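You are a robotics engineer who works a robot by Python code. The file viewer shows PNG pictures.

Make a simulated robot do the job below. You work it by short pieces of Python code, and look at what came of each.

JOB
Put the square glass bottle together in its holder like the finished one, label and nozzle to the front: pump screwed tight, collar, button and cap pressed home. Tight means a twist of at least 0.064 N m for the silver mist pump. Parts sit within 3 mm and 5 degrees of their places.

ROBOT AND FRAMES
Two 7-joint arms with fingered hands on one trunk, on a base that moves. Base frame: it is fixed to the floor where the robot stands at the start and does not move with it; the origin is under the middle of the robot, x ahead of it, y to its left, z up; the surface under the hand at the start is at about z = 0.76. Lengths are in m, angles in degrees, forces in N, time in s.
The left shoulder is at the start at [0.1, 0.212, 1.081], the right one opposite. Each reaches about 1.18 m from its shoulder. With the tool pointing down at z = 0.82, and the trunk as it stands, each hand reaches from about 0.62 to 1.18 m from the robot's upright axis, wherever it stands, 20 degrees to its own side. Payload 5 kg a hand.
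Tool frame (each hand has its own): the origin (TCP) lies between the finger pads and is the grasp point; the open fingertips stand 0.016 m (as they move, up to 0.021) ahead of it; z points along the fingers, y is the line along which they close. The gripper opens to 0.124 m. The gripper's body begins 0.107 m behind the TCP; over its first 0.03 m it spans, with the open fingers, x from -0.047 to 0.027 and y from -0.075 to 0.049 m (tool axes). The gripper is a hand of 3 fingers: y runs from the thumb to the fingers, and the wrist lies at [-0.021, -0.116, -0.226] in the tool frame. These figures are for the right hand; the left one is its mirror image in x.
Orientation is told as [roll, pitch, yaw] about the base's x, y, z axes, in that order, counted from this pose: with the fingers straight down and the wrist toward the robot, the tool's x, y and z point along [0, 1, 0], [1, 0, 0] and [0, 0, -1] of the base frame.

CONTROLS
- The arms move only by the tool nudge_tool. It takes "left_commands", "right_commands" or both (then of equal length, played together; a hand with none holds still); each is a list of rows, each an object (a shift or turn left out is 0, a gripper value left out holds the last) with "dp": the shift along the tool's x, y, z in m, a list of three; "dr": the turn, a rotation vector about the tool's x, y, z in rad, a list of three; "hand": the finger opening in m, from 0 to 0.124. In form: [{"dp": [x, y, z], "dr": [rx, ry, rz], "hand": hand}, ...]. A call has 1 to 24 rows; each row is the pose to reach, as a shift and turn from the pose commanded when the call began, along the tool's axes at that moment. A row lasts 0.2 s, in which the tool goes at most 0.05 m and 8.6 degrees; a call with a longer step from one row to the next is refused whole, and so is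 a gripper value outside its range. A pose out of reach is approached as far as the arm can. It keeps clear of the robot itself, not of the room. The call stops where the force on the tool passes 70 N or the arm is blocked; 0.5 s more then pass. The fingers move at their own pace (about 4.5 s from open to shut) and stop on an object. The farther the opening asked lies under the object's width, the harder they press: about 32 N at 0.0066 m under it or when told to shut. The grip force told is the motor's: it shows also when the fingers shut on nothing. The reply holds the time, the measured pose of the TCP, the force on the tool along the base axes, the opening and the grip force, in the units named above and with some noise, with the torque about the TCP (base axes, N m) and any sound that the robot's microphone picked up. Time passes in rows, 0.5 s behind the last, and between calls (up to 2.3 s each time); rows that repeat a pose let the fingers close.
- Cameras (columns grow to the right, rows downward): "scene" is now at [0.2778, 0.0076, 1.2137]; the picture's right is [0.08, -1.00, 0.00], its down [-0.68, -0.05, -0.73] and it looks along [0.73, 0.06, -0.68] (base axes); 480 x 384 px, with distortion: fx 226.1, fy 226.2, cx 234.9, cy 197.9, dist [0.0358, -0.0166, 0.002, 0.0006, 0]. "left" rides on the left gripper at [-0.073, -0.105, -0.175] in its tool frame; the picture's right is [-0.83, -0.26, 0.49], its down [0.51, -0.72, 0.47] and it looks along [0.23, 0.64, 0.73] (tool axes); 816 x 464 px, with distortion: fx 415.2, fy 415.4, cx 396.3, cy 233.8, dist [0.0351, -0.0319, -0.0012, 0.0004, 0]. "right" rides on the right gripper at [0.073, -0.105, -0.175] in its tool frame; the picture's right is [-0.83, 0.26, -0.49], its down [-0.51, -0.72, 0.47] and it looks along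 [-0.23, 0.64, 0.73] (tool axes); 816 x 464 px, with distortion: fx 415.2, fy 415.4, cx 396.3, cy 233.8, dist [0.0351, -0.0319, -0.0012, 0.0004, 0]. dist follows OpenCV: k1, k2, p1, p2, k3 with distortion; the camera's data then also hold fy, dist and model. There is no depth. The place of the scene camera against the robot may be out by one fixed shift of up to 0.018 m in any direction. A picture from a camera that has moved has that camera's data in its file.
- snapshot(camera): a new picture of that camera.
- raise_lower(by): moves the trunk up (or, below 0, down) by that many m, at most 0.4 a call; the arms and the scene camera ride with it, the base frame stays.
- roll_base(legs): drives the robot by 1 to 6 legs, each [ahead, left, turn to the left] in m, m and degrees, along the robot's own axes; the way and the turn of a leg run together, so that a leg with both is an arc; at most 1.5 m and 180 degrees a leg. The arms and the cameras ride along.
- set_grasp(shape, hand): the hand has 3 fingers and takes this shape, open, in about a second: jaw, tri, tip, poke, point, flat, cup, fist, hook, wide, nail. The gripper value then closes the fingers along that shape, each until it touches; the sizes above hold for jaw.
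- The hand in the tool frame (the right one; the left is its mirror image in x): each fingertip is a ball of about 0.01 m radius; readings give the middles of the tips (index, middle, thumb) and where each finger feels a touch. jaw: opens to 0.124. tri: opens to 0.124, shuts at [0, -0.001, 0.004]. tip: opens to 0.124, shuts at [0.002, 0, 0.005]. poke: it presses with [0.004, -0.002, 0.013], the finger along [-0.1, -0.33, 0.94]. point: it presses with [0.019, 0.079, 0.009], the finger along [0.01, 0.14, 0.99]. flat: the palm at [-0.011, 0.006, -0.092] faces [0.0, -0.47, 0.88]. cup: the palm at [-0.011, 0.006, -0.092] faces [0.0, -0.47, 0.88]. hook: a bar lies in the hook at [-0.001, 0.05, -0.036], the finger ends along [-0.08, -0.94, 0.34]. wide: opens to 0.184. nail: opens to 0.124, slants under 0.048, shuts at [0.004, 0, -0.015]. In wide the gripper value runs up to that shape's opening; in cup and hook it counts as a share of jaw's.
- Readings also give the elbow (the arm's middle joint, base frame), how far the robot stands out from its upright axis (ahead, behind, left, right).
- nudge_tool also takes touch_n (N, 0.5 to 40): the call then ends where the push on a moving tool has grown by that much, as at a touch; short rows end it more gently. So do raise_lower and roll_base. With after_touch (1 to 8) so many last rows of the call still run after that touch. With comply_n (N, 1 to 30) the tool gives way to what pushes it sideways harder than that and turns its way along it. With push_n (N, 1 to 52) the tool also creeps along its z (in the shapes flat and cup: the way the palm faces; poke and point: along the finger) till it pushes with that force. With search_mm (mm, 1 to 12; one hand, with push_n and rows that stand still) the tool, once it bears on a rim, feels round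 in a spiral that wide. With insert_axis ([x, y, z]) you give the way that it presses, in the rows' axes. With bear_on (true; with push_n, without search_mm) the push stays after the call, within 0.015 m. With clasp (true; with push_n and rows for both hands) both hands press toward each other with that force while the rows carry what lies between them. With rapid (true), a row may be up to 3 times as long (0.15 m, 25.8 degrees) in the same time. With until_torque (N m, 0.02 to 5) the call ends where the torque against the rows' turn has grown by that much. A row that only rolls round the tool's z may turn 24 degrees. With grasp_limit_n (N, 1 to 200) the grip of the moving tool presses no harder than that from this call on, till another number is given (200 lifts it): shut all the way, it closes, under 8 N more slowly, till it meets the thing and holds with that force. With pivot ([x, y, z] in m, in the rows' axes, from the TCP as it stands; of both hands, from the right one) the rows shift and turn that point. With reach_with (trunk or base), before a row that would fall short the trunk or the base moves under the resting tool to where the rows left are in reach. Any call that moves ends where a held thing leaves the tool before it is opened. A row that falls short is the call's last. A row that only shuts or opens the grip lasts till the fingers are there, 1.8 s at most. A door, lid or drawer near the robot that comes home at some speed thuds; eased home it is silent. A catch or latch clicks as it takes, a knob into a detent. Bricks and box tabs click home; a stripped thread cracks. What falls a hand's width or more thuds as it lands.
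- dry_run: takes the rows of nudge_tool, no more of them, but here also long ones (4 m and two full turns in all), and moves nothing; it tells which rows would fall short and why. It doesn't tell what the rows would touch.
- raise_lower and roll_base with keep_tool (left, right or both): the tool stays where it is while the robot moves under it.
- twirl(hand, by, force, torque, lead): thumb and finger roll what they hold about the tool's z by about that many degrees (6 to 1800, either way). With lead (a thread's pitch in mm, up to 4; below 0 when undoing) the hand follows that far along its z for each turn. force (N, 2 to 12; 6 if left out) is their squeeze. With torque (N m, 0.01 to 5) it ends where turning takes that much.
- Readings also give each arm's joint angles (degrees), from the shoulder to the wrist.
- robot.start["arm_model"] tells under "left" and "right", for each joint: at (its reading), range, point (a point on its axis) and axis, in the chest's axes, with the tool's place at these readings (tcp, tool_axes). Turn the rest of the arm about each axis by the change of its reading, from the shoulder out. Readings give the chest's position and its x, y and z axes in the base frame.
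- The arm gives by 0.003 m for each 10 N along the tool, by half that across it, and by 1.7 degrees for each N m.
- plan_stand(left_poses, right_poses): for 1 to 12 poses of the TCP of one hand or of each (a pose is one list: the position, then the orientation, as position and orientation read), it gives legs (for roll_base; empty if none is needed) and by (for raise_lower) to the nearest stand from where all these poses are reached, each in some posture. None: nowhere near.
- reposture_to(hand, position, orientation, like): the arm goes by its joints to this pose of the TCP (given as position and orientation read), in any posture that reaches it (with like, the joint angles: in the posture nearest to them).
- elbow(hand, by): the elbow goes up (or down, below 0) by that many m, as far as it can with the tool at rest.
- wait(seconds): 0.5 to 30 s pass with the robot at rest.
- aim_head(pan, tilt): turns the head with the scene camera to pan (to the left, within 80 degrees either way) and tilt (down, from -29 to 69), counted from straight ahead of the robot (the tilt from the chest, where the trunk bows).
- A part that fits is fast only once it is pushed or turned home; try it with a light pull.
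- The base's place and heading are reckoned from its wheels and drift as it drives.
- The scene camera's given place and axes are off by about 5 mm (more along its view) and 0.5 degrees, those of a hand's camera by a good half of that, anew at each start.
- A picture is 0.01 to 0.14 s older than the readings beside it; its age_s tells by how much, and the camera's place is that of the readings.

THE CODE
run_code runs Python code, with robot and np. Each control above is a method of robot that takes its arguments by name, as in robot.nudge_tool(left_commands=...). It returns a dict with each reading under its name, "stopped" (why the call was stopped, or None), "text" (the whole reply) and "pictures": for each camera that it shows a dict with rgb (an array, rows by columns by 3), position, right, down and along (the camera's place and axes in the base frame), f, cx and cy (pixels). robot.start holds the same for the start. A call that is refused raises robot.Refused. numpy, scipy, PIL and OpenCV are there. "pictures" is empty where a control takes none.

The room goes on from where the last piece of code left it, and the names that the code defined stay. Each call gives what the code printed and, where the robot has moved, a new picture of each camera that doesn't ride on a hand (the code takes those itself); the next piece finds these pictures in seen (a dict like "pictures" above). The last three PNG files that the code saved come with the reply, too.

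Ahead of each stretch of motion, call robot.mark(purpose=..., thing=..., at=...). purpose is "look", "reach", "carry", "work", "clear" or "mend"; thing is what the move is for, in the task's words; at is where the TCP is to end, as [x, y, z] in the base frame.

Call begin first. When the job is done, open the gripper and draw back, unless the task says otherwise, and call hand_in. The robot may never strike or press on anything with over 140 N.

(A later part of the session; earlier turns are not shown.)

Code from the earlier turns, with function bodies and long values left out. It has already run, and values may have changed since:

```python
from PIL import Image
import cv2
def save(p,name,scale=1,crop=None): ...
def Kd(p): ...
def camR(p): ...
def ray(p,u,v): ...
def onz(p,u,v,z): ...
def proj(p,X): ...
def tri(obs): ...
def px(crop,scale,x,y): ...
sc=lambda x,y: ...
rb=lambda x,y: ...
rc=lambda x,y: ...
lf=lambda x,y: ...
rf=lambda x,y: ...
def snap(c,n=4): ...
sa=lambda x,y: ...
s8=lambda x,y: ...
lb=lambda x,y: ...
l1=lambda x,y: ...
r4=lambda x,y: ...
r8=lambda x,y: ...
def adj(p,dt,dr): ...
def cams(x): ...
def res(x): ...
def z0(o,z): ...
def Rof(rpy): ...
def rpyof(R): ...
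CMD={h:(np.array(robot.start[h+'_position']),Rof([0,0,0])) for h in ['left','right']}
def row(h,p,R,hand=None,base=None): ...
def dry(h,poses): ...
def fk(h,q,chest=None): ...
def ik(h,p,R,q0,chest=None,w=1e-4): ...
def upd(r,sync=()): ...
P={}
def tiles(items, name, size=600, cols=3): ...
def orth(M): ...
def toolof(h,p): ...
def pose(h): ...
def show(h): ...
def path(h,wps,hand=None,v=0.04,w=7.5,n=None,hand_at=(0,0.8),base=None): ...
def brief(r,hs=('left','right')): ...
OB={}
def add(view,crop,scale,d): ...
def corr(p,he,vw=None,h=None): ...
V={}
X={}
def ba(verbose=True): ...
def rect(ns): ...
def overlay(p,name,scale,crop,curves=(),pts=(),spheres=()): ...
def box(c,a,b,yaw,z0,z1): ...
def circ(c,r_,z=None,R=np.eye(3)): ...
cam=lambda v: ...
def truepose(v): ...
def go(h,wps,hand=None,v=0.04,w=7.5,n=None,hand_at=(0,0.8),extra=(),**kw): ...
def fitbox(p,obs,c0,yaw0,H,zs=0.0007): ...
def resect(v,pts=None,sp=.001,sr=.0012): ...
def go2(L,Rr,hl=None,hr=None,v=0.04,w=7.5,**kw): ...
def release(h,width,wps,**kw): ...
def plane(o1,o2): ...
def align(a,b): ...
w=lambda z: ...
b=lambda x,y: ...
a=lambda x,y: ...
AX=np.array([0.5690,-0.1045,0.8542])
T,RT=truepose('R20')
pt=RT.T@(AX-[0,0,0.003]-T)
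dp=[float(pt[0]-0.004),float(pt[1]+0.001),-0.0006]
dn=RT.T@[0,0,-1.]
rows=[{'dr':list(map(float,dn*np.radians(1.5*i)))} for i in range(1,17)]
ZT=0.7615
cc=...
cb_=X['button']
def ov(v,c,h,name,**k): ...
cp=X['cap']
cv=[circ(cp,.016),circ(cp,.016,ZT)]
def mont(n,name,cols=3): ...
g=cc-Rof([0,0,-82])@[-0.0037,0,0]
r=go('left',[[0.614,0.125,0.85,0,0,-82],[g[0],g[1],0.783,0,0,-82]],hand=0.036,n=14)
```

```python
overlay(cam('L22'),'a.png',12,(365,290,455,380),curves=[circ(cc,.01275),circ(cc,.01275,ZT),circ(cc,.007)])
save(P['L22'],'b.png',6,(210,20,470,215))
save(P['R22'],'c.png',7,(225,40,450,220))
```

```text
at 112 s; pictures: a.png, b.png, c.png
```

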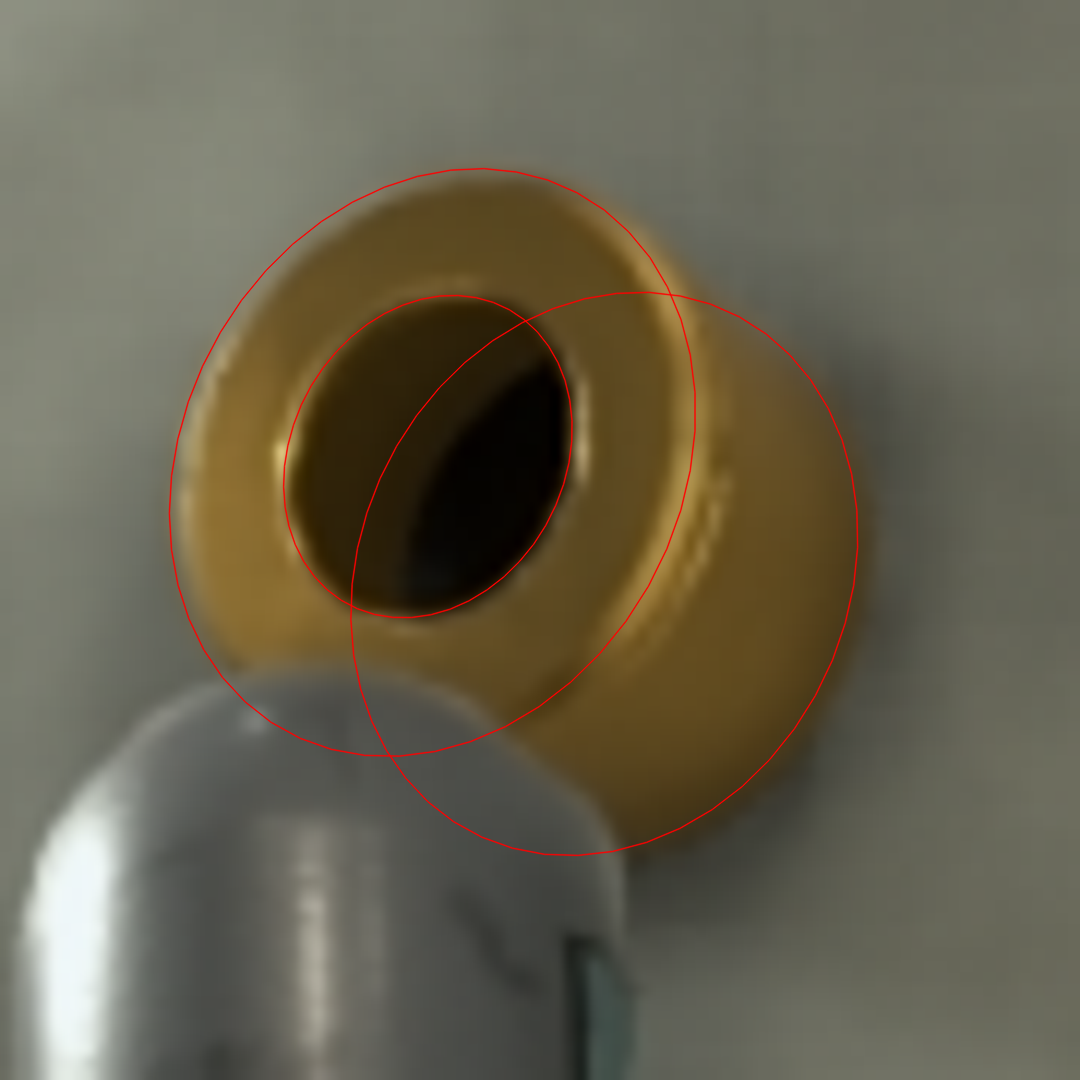

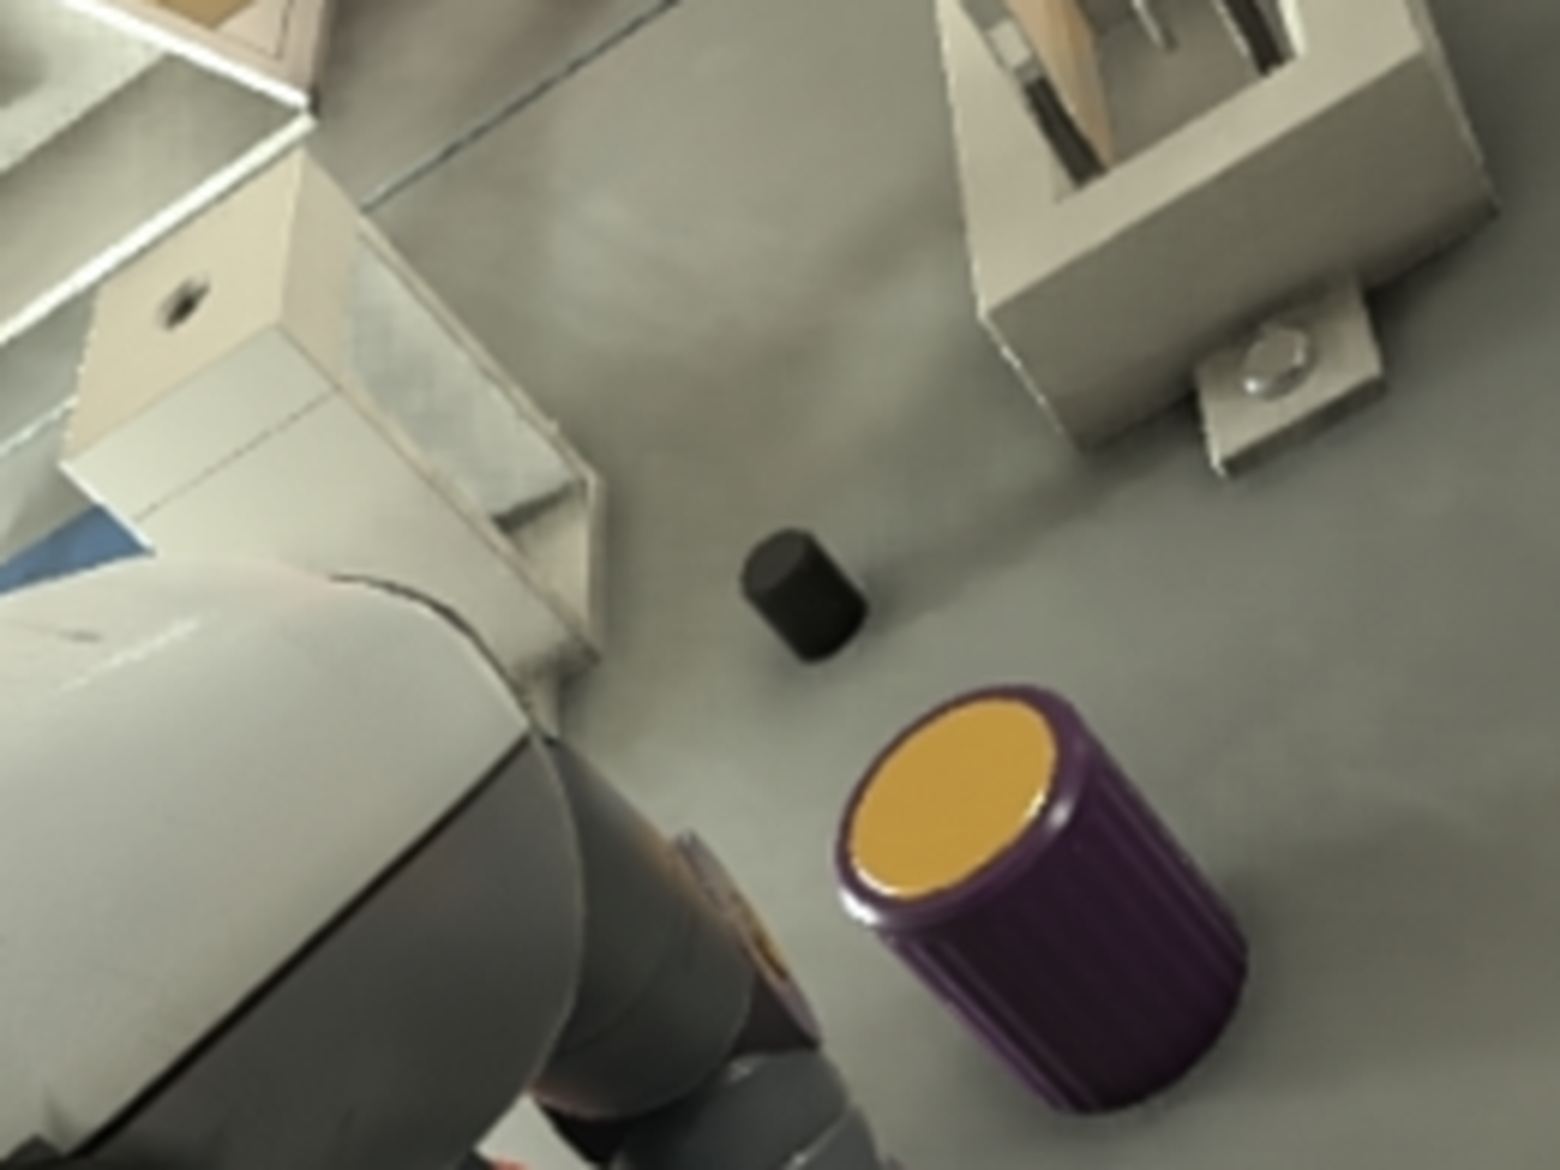

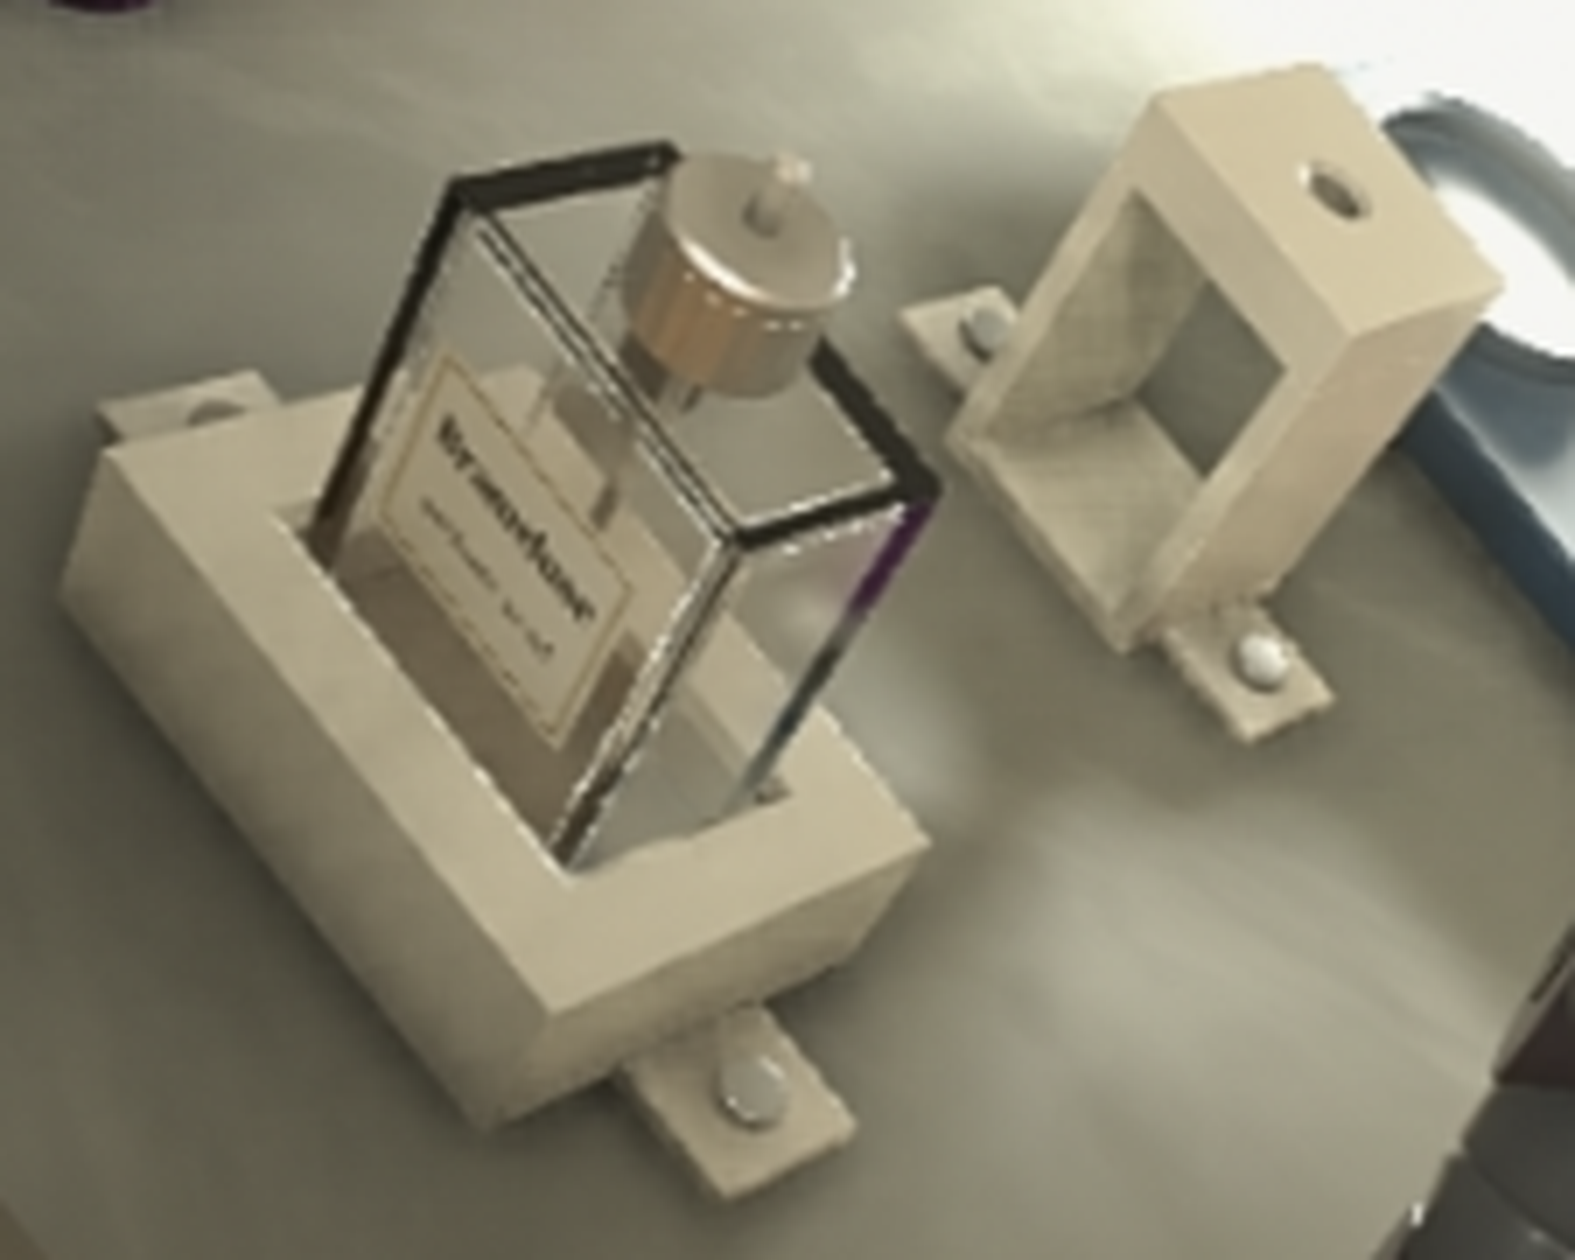

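```python
add('L22',(210,20),6,dict(hFL=(984,320),hNL=(1424,46),ht4=(1386,366),ht3=(1217,468),stFL=(58,464),stNL=(277,323),stNR=(303,146),button=(777,562),cap=(952,796)))
add('L22',(365,290),12,dict(collar=(436,459)))
add('R22',(225,40),7,dict(hNL=(103,452),hNR=(551,1016),hFR=(936,842),ht1=(859,1122),ht2=(722,1197),ht3=(254,367),ht4=(90,406),tab4=(895,313),tab3=(1000,285),tab1=(1337,692),tab2=(1246,740),
   stNL=(1157,96),stFL=(1319,59),stFR=(1508,276),stNR=(1350,336),hscrR=(754,1085),sscrR=(1263,657),pFR=(792,795),pNL=(272,511)))
ba(['collar','cap','button','hFL','tab1'])
CMD['left']=truepose('L22');CMD['right']=truepose('R22');cc=X['collar']
g=cc-Rof([0,0,-82])@[-0.0037,-0.0004,0];print(g,CMD['left'][0])
r=go('left',[[g[0],g[1],0.7595,0,0,-82]],n=4,touch_n=4)
r=robot.nudge_tool(left_commands=[{}]*4,push_n=2.5);upd(r);brief(r,['left'])
r=robot.nudge_tool(left_commands=[{'hand':0.0}]*3,push_n=2,grasp_limit_n=7);upd(r);brief(r,['left']);show('left')
P['L23']=snap('left',4)
overlay(cam('L23'),'a.png',9,(320,240,440,390),curves=[circ(cc,.01275),circ(cc,.01275,ZT),circ(cc,.007)])
```

```text
cost 205.02404841786722 HE mm/mrad [-2.   3.9  1.3 -1.   2.  -5.8 -1.9  3.8  2.   2.7  3.  -0.2 -0.8 -0.3  0.7] sd [0.5 0.5 0.8 1.3 1.1 1.1 0.5 0.5 0.8 1.3 1.3 1.2]
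L0 [-0.1 -0.2  0.5 -0.8 -0.2  0.4] rms 0.21
L1 [ 0.8  0.6 -0.4  1.3 -0.9 -0.4] rms 0.28
L16 [ 0.1  0.2  0.1  0.4 -0.1  0. ] rms 0.21
L17 [-0.2  0.1 -0.1 -0.1  0.3 -0.3] rms 0.28
L2 [ 0.1  0.2 -0.1 -0.5  0.   1.6] rms 0.3
L22 [ 0.4 -0.   0.2 -0.2 -0.6  0.6] rms 0.28
L3 [-1.3 -0.5  0.3 -0.8  0.5 -1.4] rms 0.38
L4 [ 0.3  0.5 -0.1  0.6 -0.   0.7] rms 0.29
L5 [-0.6 -1.1  0.3  0.   0.2 -0.7] rms 0.33
L6 [-0.6  0.1 -0.4  0.3  0.2 -0.2] rms 0.16
L8 [ 0.1  0.1 -0.2  0.5 -0.1  0.3] rms 0.27
R0 [ 0.1  0.2  0.   0.4 -0.  -0.5] rms 0.26
R1 [ 0.4  0.3 -0.   0.7  0.1  1.9] rms 0.36
R10 [-0.9  0.3 -0.4  0.1  0.1  0.1] rms 0.05
R12 [-0.2 -0.8 -0.4 -0.4  0.4  0.2] rms 0.34
R16 [ 0.7 -0.2  0.9  0.7 -1.6 -0.3] rms 0.2
R17 [-0.2  0.5  0.1 -0.3 -0.8 -0.1] rms 0.27
R18 [-0.7 -0.3 -0.9 -0.1  0.  -0.9] rms 0.29
R20 [ 1.  -0.2 -0.1 -0.1 -0.2 -0.1] rms 0.29
R22 [ 0.5 -0.8 -0.1 -0.5  0.  -0.3] rms 0.32
R8 [ 0.2  0.5  0.8 -0.4  1.2  0.1] rms 0.33
tab1 [ 0.7141 -0.1473  0.7643] [0.5 0.4 0.9] 0.6
button [ 0.6438 -0.0579  0.7742] [0.4 0.3 0.9] 0.9
hFL [ 0.6021 -0.0631  0.7866] [0.4 0.3 0.8] 0.7
cap [0.6099 0.0365 0.799 ] [0.4 0.3 0.8] 0.4
collar [0.617  0.1463 0.7768] [0.6 0.5 1.4] 0.0
hscrL [ 0.5703 -0.0501  0.7673] [0.4 0.3 0.9] 1.3
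pc [ 0.7567 -0.3192  0.7645] [1.  0.7 1.5] 1.1
[0.6207 0.1464 0.7768] [0.6206 0.1465 0.7834]
t: 113.3
left_position: [0.6209, 0.1474, 0.7594]
left_orientation: [0.0, 0.3, -81.9]
left_force: [-0.1, 0.9, 0.5]
left_moment: [-0.02, 0.04, 0.03]
left_width: 0.0371
left_grip_force: 0.0
left_shape: nail
left_fingertips: [[-0.0038, 0.0283, -0.0153], [0.0137, -0.0043, -0.0561], [-0.0028, -0.0285, -0.0167]]
left_joint angles: [94.2, 45.5, -55.6, 97.0, 92.3, -73.4, -40.5]
left_elbow: [0.2824, 0.5314, 0.9054]
left joints allow a turn about the tool's z of: [140.0, -190.0]
left pose [0.6201 0.1482 0.759 ] [  0.03   0.22 -81.87]
t: 114.6
left_position: [0.6194, 0.1469, 0.7551]
left_orientation: [0.0, 0.3, -81.9]
left_force: [0.2, -0.7, 2.4]
left_mean force: [0.07, -0.04, 0.43]
left_moment: [0.0, -0.02, 0.02]
left_width: 0.0371
left_grip_force: 0.1
left_shape: nail
left_fingertips: [[-0.0038, 0.0283, -0.0153], [0.0137, -0.0043, -0.0561], [-0.0028, -0.0285, -0.0167]]
left_touch: [[-0.0091, 0.0235, -0.0053], -, -]
left_joint angles: [93.9, 45.5, -55.7, 96.9, 92.2, -73.2, -40.7]
left_elbow: [0.2803, 0.533, 0.9051]
left joints allow a turn about the tool's z of: [140.0, -190.0]
t: 116.5
left_position: [0.6187, 0.1485, 0.7547]
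left_orientation: [0.0, 0.3, -81.9]
left_force: [-0.3, -1.0, 1.9]
left_mean force: [-0.19, -0.05, 1.19]
left_moment: [-0.06, 0.01, 0.02]
left_width: 0.0205
left_grip_force: 7.2
left_shape: nail
left_fingertips: [[-0.0058, 0.0187, -0.0151], [0.0126, -0.0053, -0.0674], [-0.0031, -0.0228, -0.0169]]
left_touch: [[-0.0058, 0.0117, -0.0129], -, [-0.0037, -0.0137, -0.0174]]
left_joint angles: [93.9, 45.4, -55.7, 96.9, 92.1, -73.2, -40.7]
left_elbow: [0.2795, 0.531, 0.9056]
left joints allow a turn about the tool's z of: [140.0, -190.0]
left pose [0.6201 0.1466 0.7553] [  0.14   0.17 -81.87]
at 116 s; pictures: scene, a.png
```

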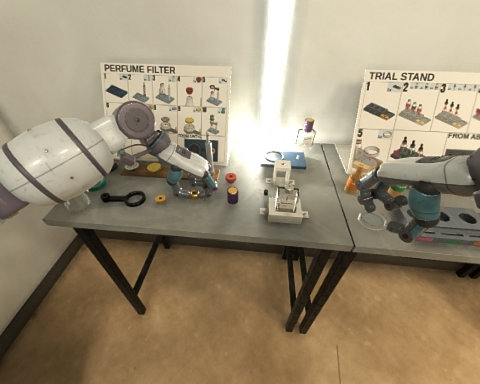

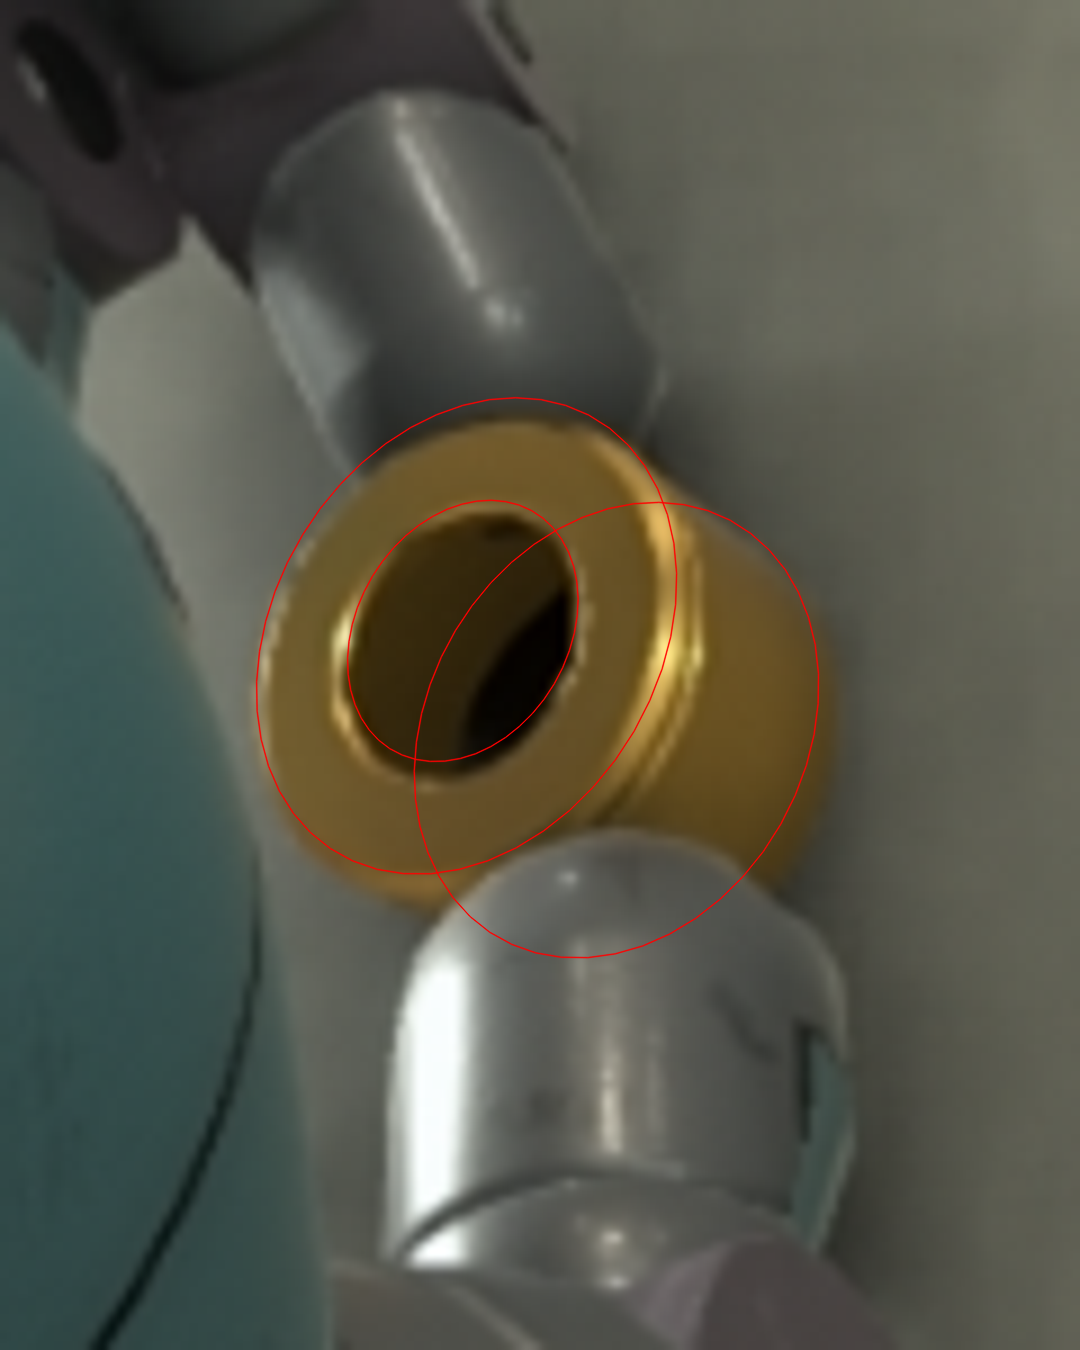

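```python
CMD['left']=(np.array([0.6199,0.1472,0.7550]),Rof([0.05,0.25,-81.9]))
g=AX-Rof([0,0,-82])@[-0.0042,-0.001,0];print(g)
robot.mark(purpose='carry',thing='collar',at=[float(g[0]),float(g[1]),0.838])
r=go('left',[[0.619,0.145,0.795,0,0,-82],[0.60,0.05,0.868,0,0,-82],[0.577,-0.08,0.876,0,0,-82],[g[0],g[1],0.863,0,0,-82]],v=0.028)
P['L24']=snap('left',6);P['R24']=snap('right',6)
save(P['L24'],'a.png',6,(320,240,560,464));save(P['R24'],'b.png',9,(270,10,400,135))
```

```text
[ 0.5733 -0.1049  0.8542]
t: 120.0
left_position: [0.5729, -0.1039, 0.8615]
left_orientation: [0.1, 0.1, -82.4]
left_force: [0.1, -0.1, 0.3]
left_moment: [-0.02, 0.0, 0.01]
left_width: 0.0201
left_grip_force: 6.8
left_shape: nail
left_fingertips: [[-0.0058, 0.0187, -0.0151], [0.0118, -0.0029, -0.0719], [-0.0031, -0.0228, -0.0169]]
left_touch: [[-0.0041, 0.0108, -0.0142], -, [-0.0039, -0.0144, -0.0175]]
left_joint angles: [104.9, 24.9, -61.3, 101.2, 82.2, -75.8, -13.7]
left_elbow: [0.3913, 0.3855, 0.9317]
left joints allow a turn about the tool's z of: [160.0, -200.0]
left pose [ 0.5738 -0.1034  0.8592] [ -0.09  -0.04 -82.32]
at 120 s; pictures: scene, a.png, b.png
```

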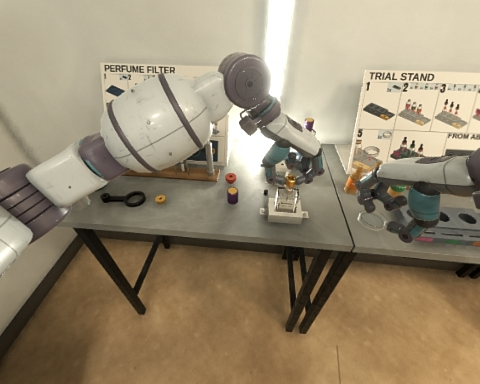

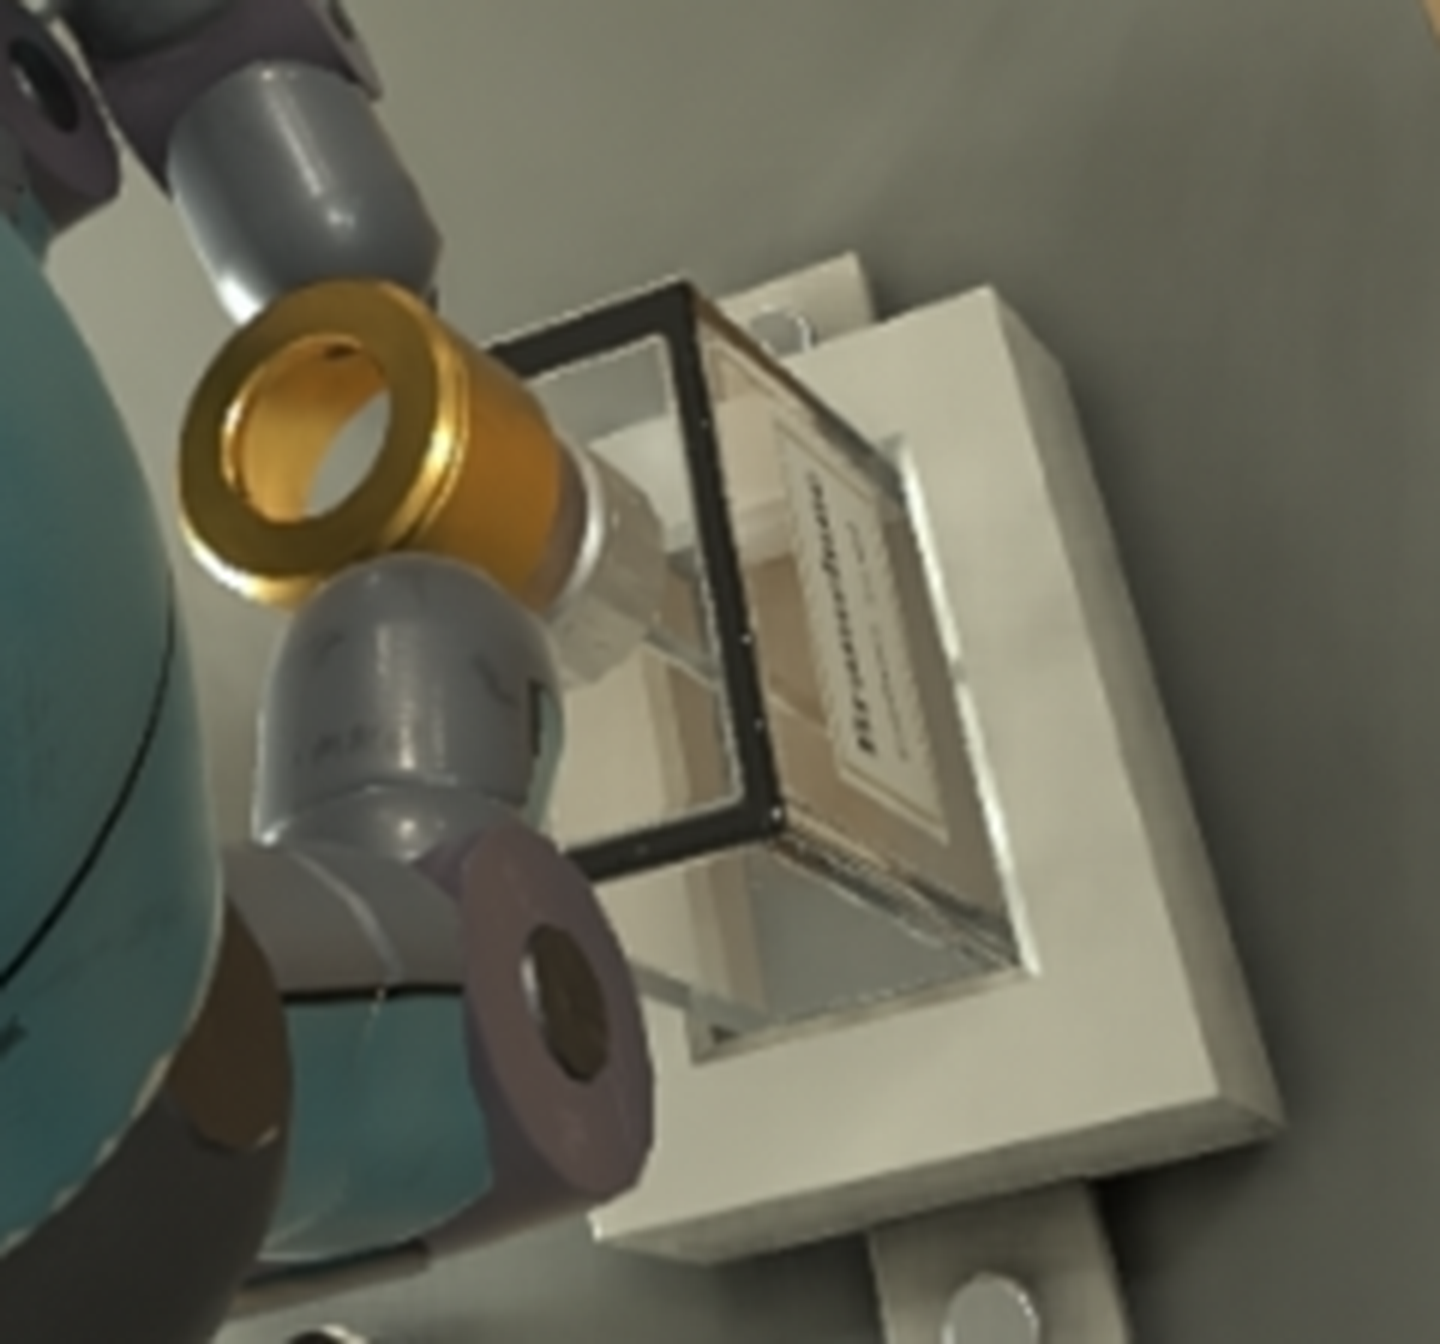

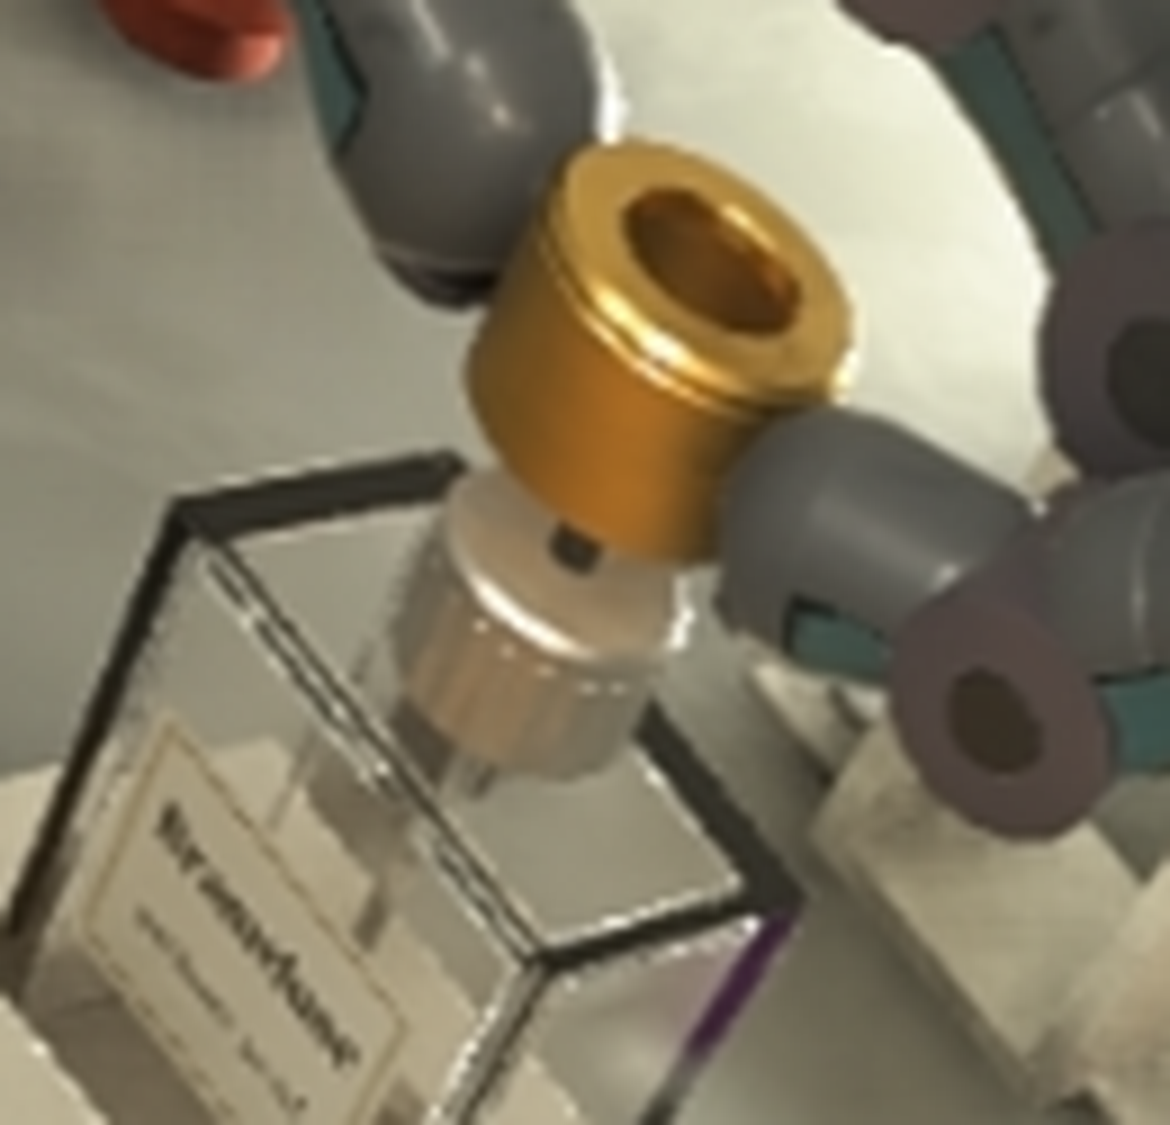

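```python
add('L24',(320,240),6,dict(hNR=(992,282),hNL=(1219,1092),hFL=(592,1242),pNL=(1042,976),pNR=(905,432),pFL=(692,1068),ht2=(856,249),hscrL=(990,1322)))
resect('L24')
def same(v,ref):
    # static camera: reuse the calibrated pose of ref
    V[v]=dict(V[ref],rgb=P[v]['rgb'])
    A=np.asarray(P[ref]['rgb'],np.float32)[150:215,230:370].mean(2);B=np.asarray(P[v]['rgb'],np.float32)[150:215,230:370].mean(2)
    W=np.eye(2,3,dtype=np.float32);hp=lambda I:I-cv2.GaussianBlur(I,(0,0),3)
    cv2.findTransformECC(hp(A),hp(B),W,cv2.MOTION_TRANSLATION);print('shift',W[:,2]);V[v]['cx']+=float(W[0,2]);V[v]['cy']+=float(W[1,2])
same('R24','R22')
a=lambda x,y:(V['L24'],)+px((320,240),6,x,y);b=lambda x,y:(V['R24'],)+px((270,10),9,x,y)
ct=tri([a(309,426),b(713,258)]);print('collar top',ct)
print('pump top',onz(*b(571,552),.8547),'stem',onz(V['R22'],*px((225,40),7,790,168),.8635))
q=[tri([a(688,274),b(541,972)]),tri([a(783,838),b(171,497)])];print(q)
ct=ct[0];pc=onz(*b(571,552),.8547)
cv=[circ(ct,.007),circ(ct,.0127,ct[2]-.001),circ(ct,.0127,ct[2]-.0165),circ(pc,.0104),circ(pc,.0104,pc[2]-.0135)]
overlay(V['L24'],'a.png',10,(340,270,450,365),curves=cv);overlay(V['R24'],'b.png',12,(300,15,380,105),curves=cv)
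```

```text
L24 corr [-0.9 -1.4  1.3  0.6  0.1  0.4] cost 18.8 [ 0.5729 -0.1048  0.8605] [ -0.09  -0.   -82.3 ]
shift [-0.1498 -0.1757]
collar top (array([ 0.5689, -0.1033,  0.8842]), [array([-0.5, -0.2]), array([-0.4,  0.1])])
pump top [ 0.5704 -0.103   0.8547] stem [ 0.5686 -0.1044  0.8635]
[(array([ 0.5511, -0.1287,  0.8403]), [array([0.1, 0. ]), array([ 0.1, -0. ])]), (array([ 0.5548, -0.0777,  0.8392]), [array([-0.4, -0.2]), array([-0.3,  0. ])])]
at 120 s; pictures: a.png, b.png
```

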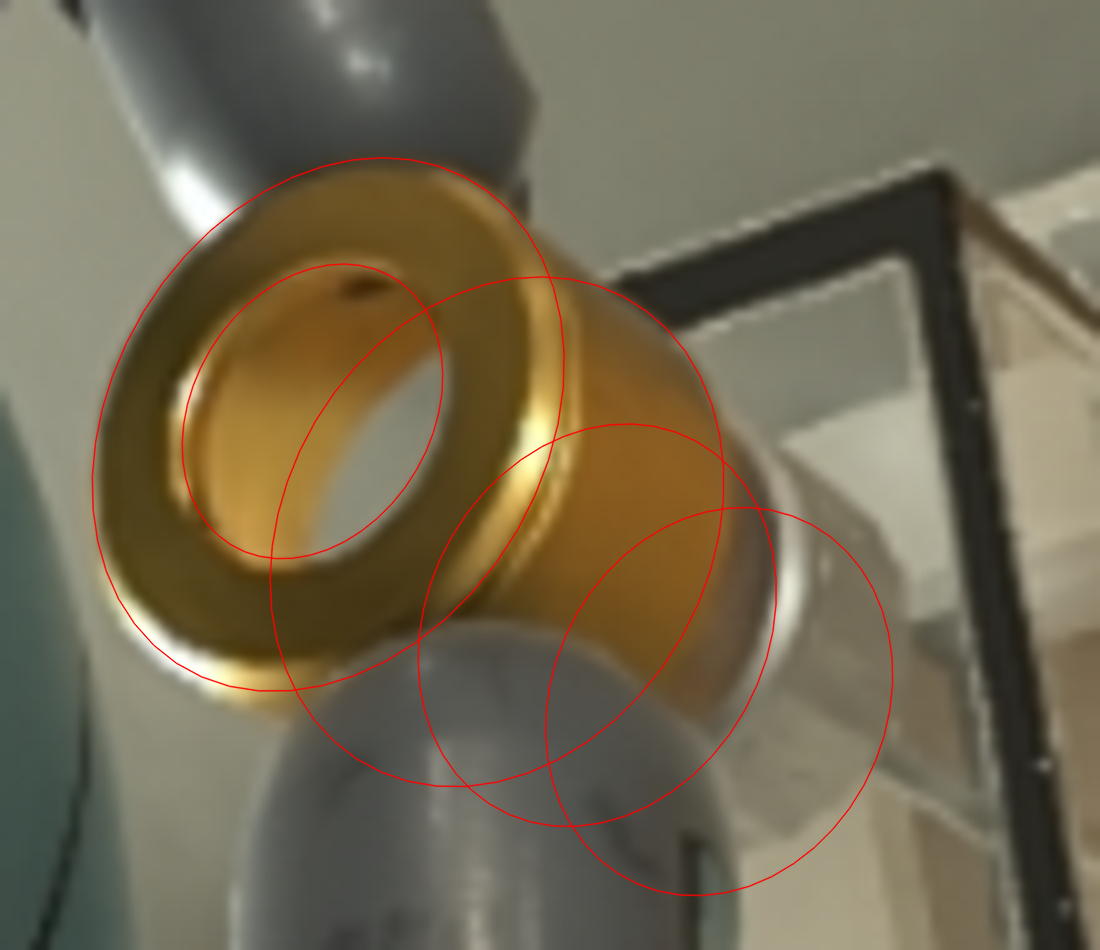

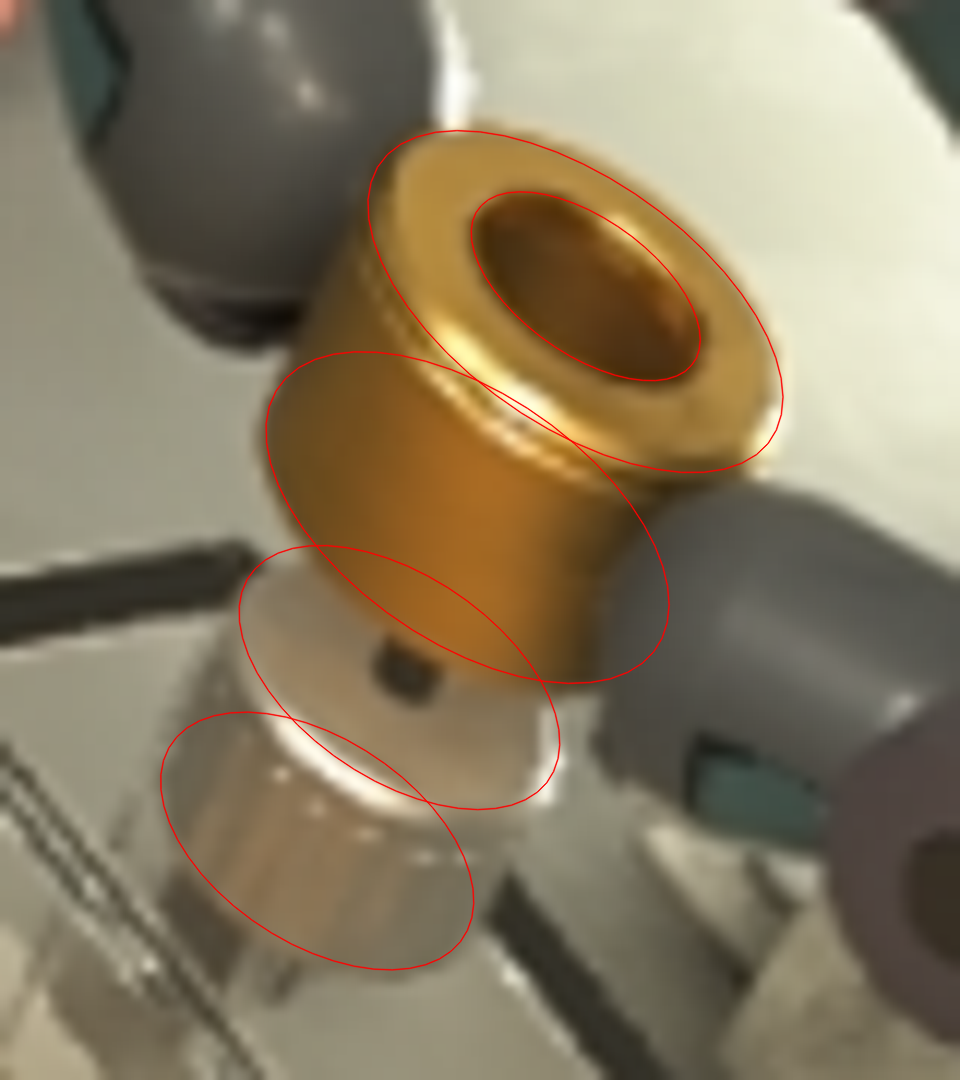

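```python
AX=np.array([0.5686,-0.1043,0.8542])
CMD['left']=truepose('L24')
r=go('left',[[0.5726,-0.1058,0.855,0,0,-82.3],[0.5726,-0.1058,0.831,0,0,-82.3]],n=12,touch_n=4)
P['L25']=snap('left',6);P['R25']=snap('right',6)
save(P['L25'],'a.png',6,(320,220,560,444));save(P['R25'],'b.png',9,(270,10,400,135))
```

```text
t: 123.0
left_position: [0.5718, -0.1056, 0.8356]
left_orientation: [0.1, 0.0, -82.4]
left_force: [-0.4, 1.6, 1.8]
left_moment: [-0.02, -0.06, 0.01]
left_width: 0.02
left_grip_force: 7.0
left_shape: nail
left_fingertips: [[-0.0058, 0.0187, -0.0151], [0.0118, -0.0029, -0.0719], [-0.0031, -0.0228, -0.0169]]
left_touch: [[-0.0043, 0.011, -0.0151], -, [-0.0039, -0.0144, -0.0168]]
left_joint angles: [103.6, 25.2, -62.6, 101.2, 81.1, -73.9, -14.4]
left_elbow: [0.3881, 0.3865, 0.9221]
left joints allow a turn about the tool's z of: [160.0, -170.0]
heard: snap
stopped in row 12 (left hand): the force on the tool changed by as much as was asked; the commanded pose now lies on the row's line, as far along as the tool got
left pose [ 0.5719 -0.1047  0.8357] [  0.12  -0.07 -82.39]
STOPPED stopped in row 12 (left hand): the force on the tool changed by as much as was asked; the commanded pose now lies on the row's line, as far along as the tool got
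at 123 s; pictures: scene, a.png, b.png
```

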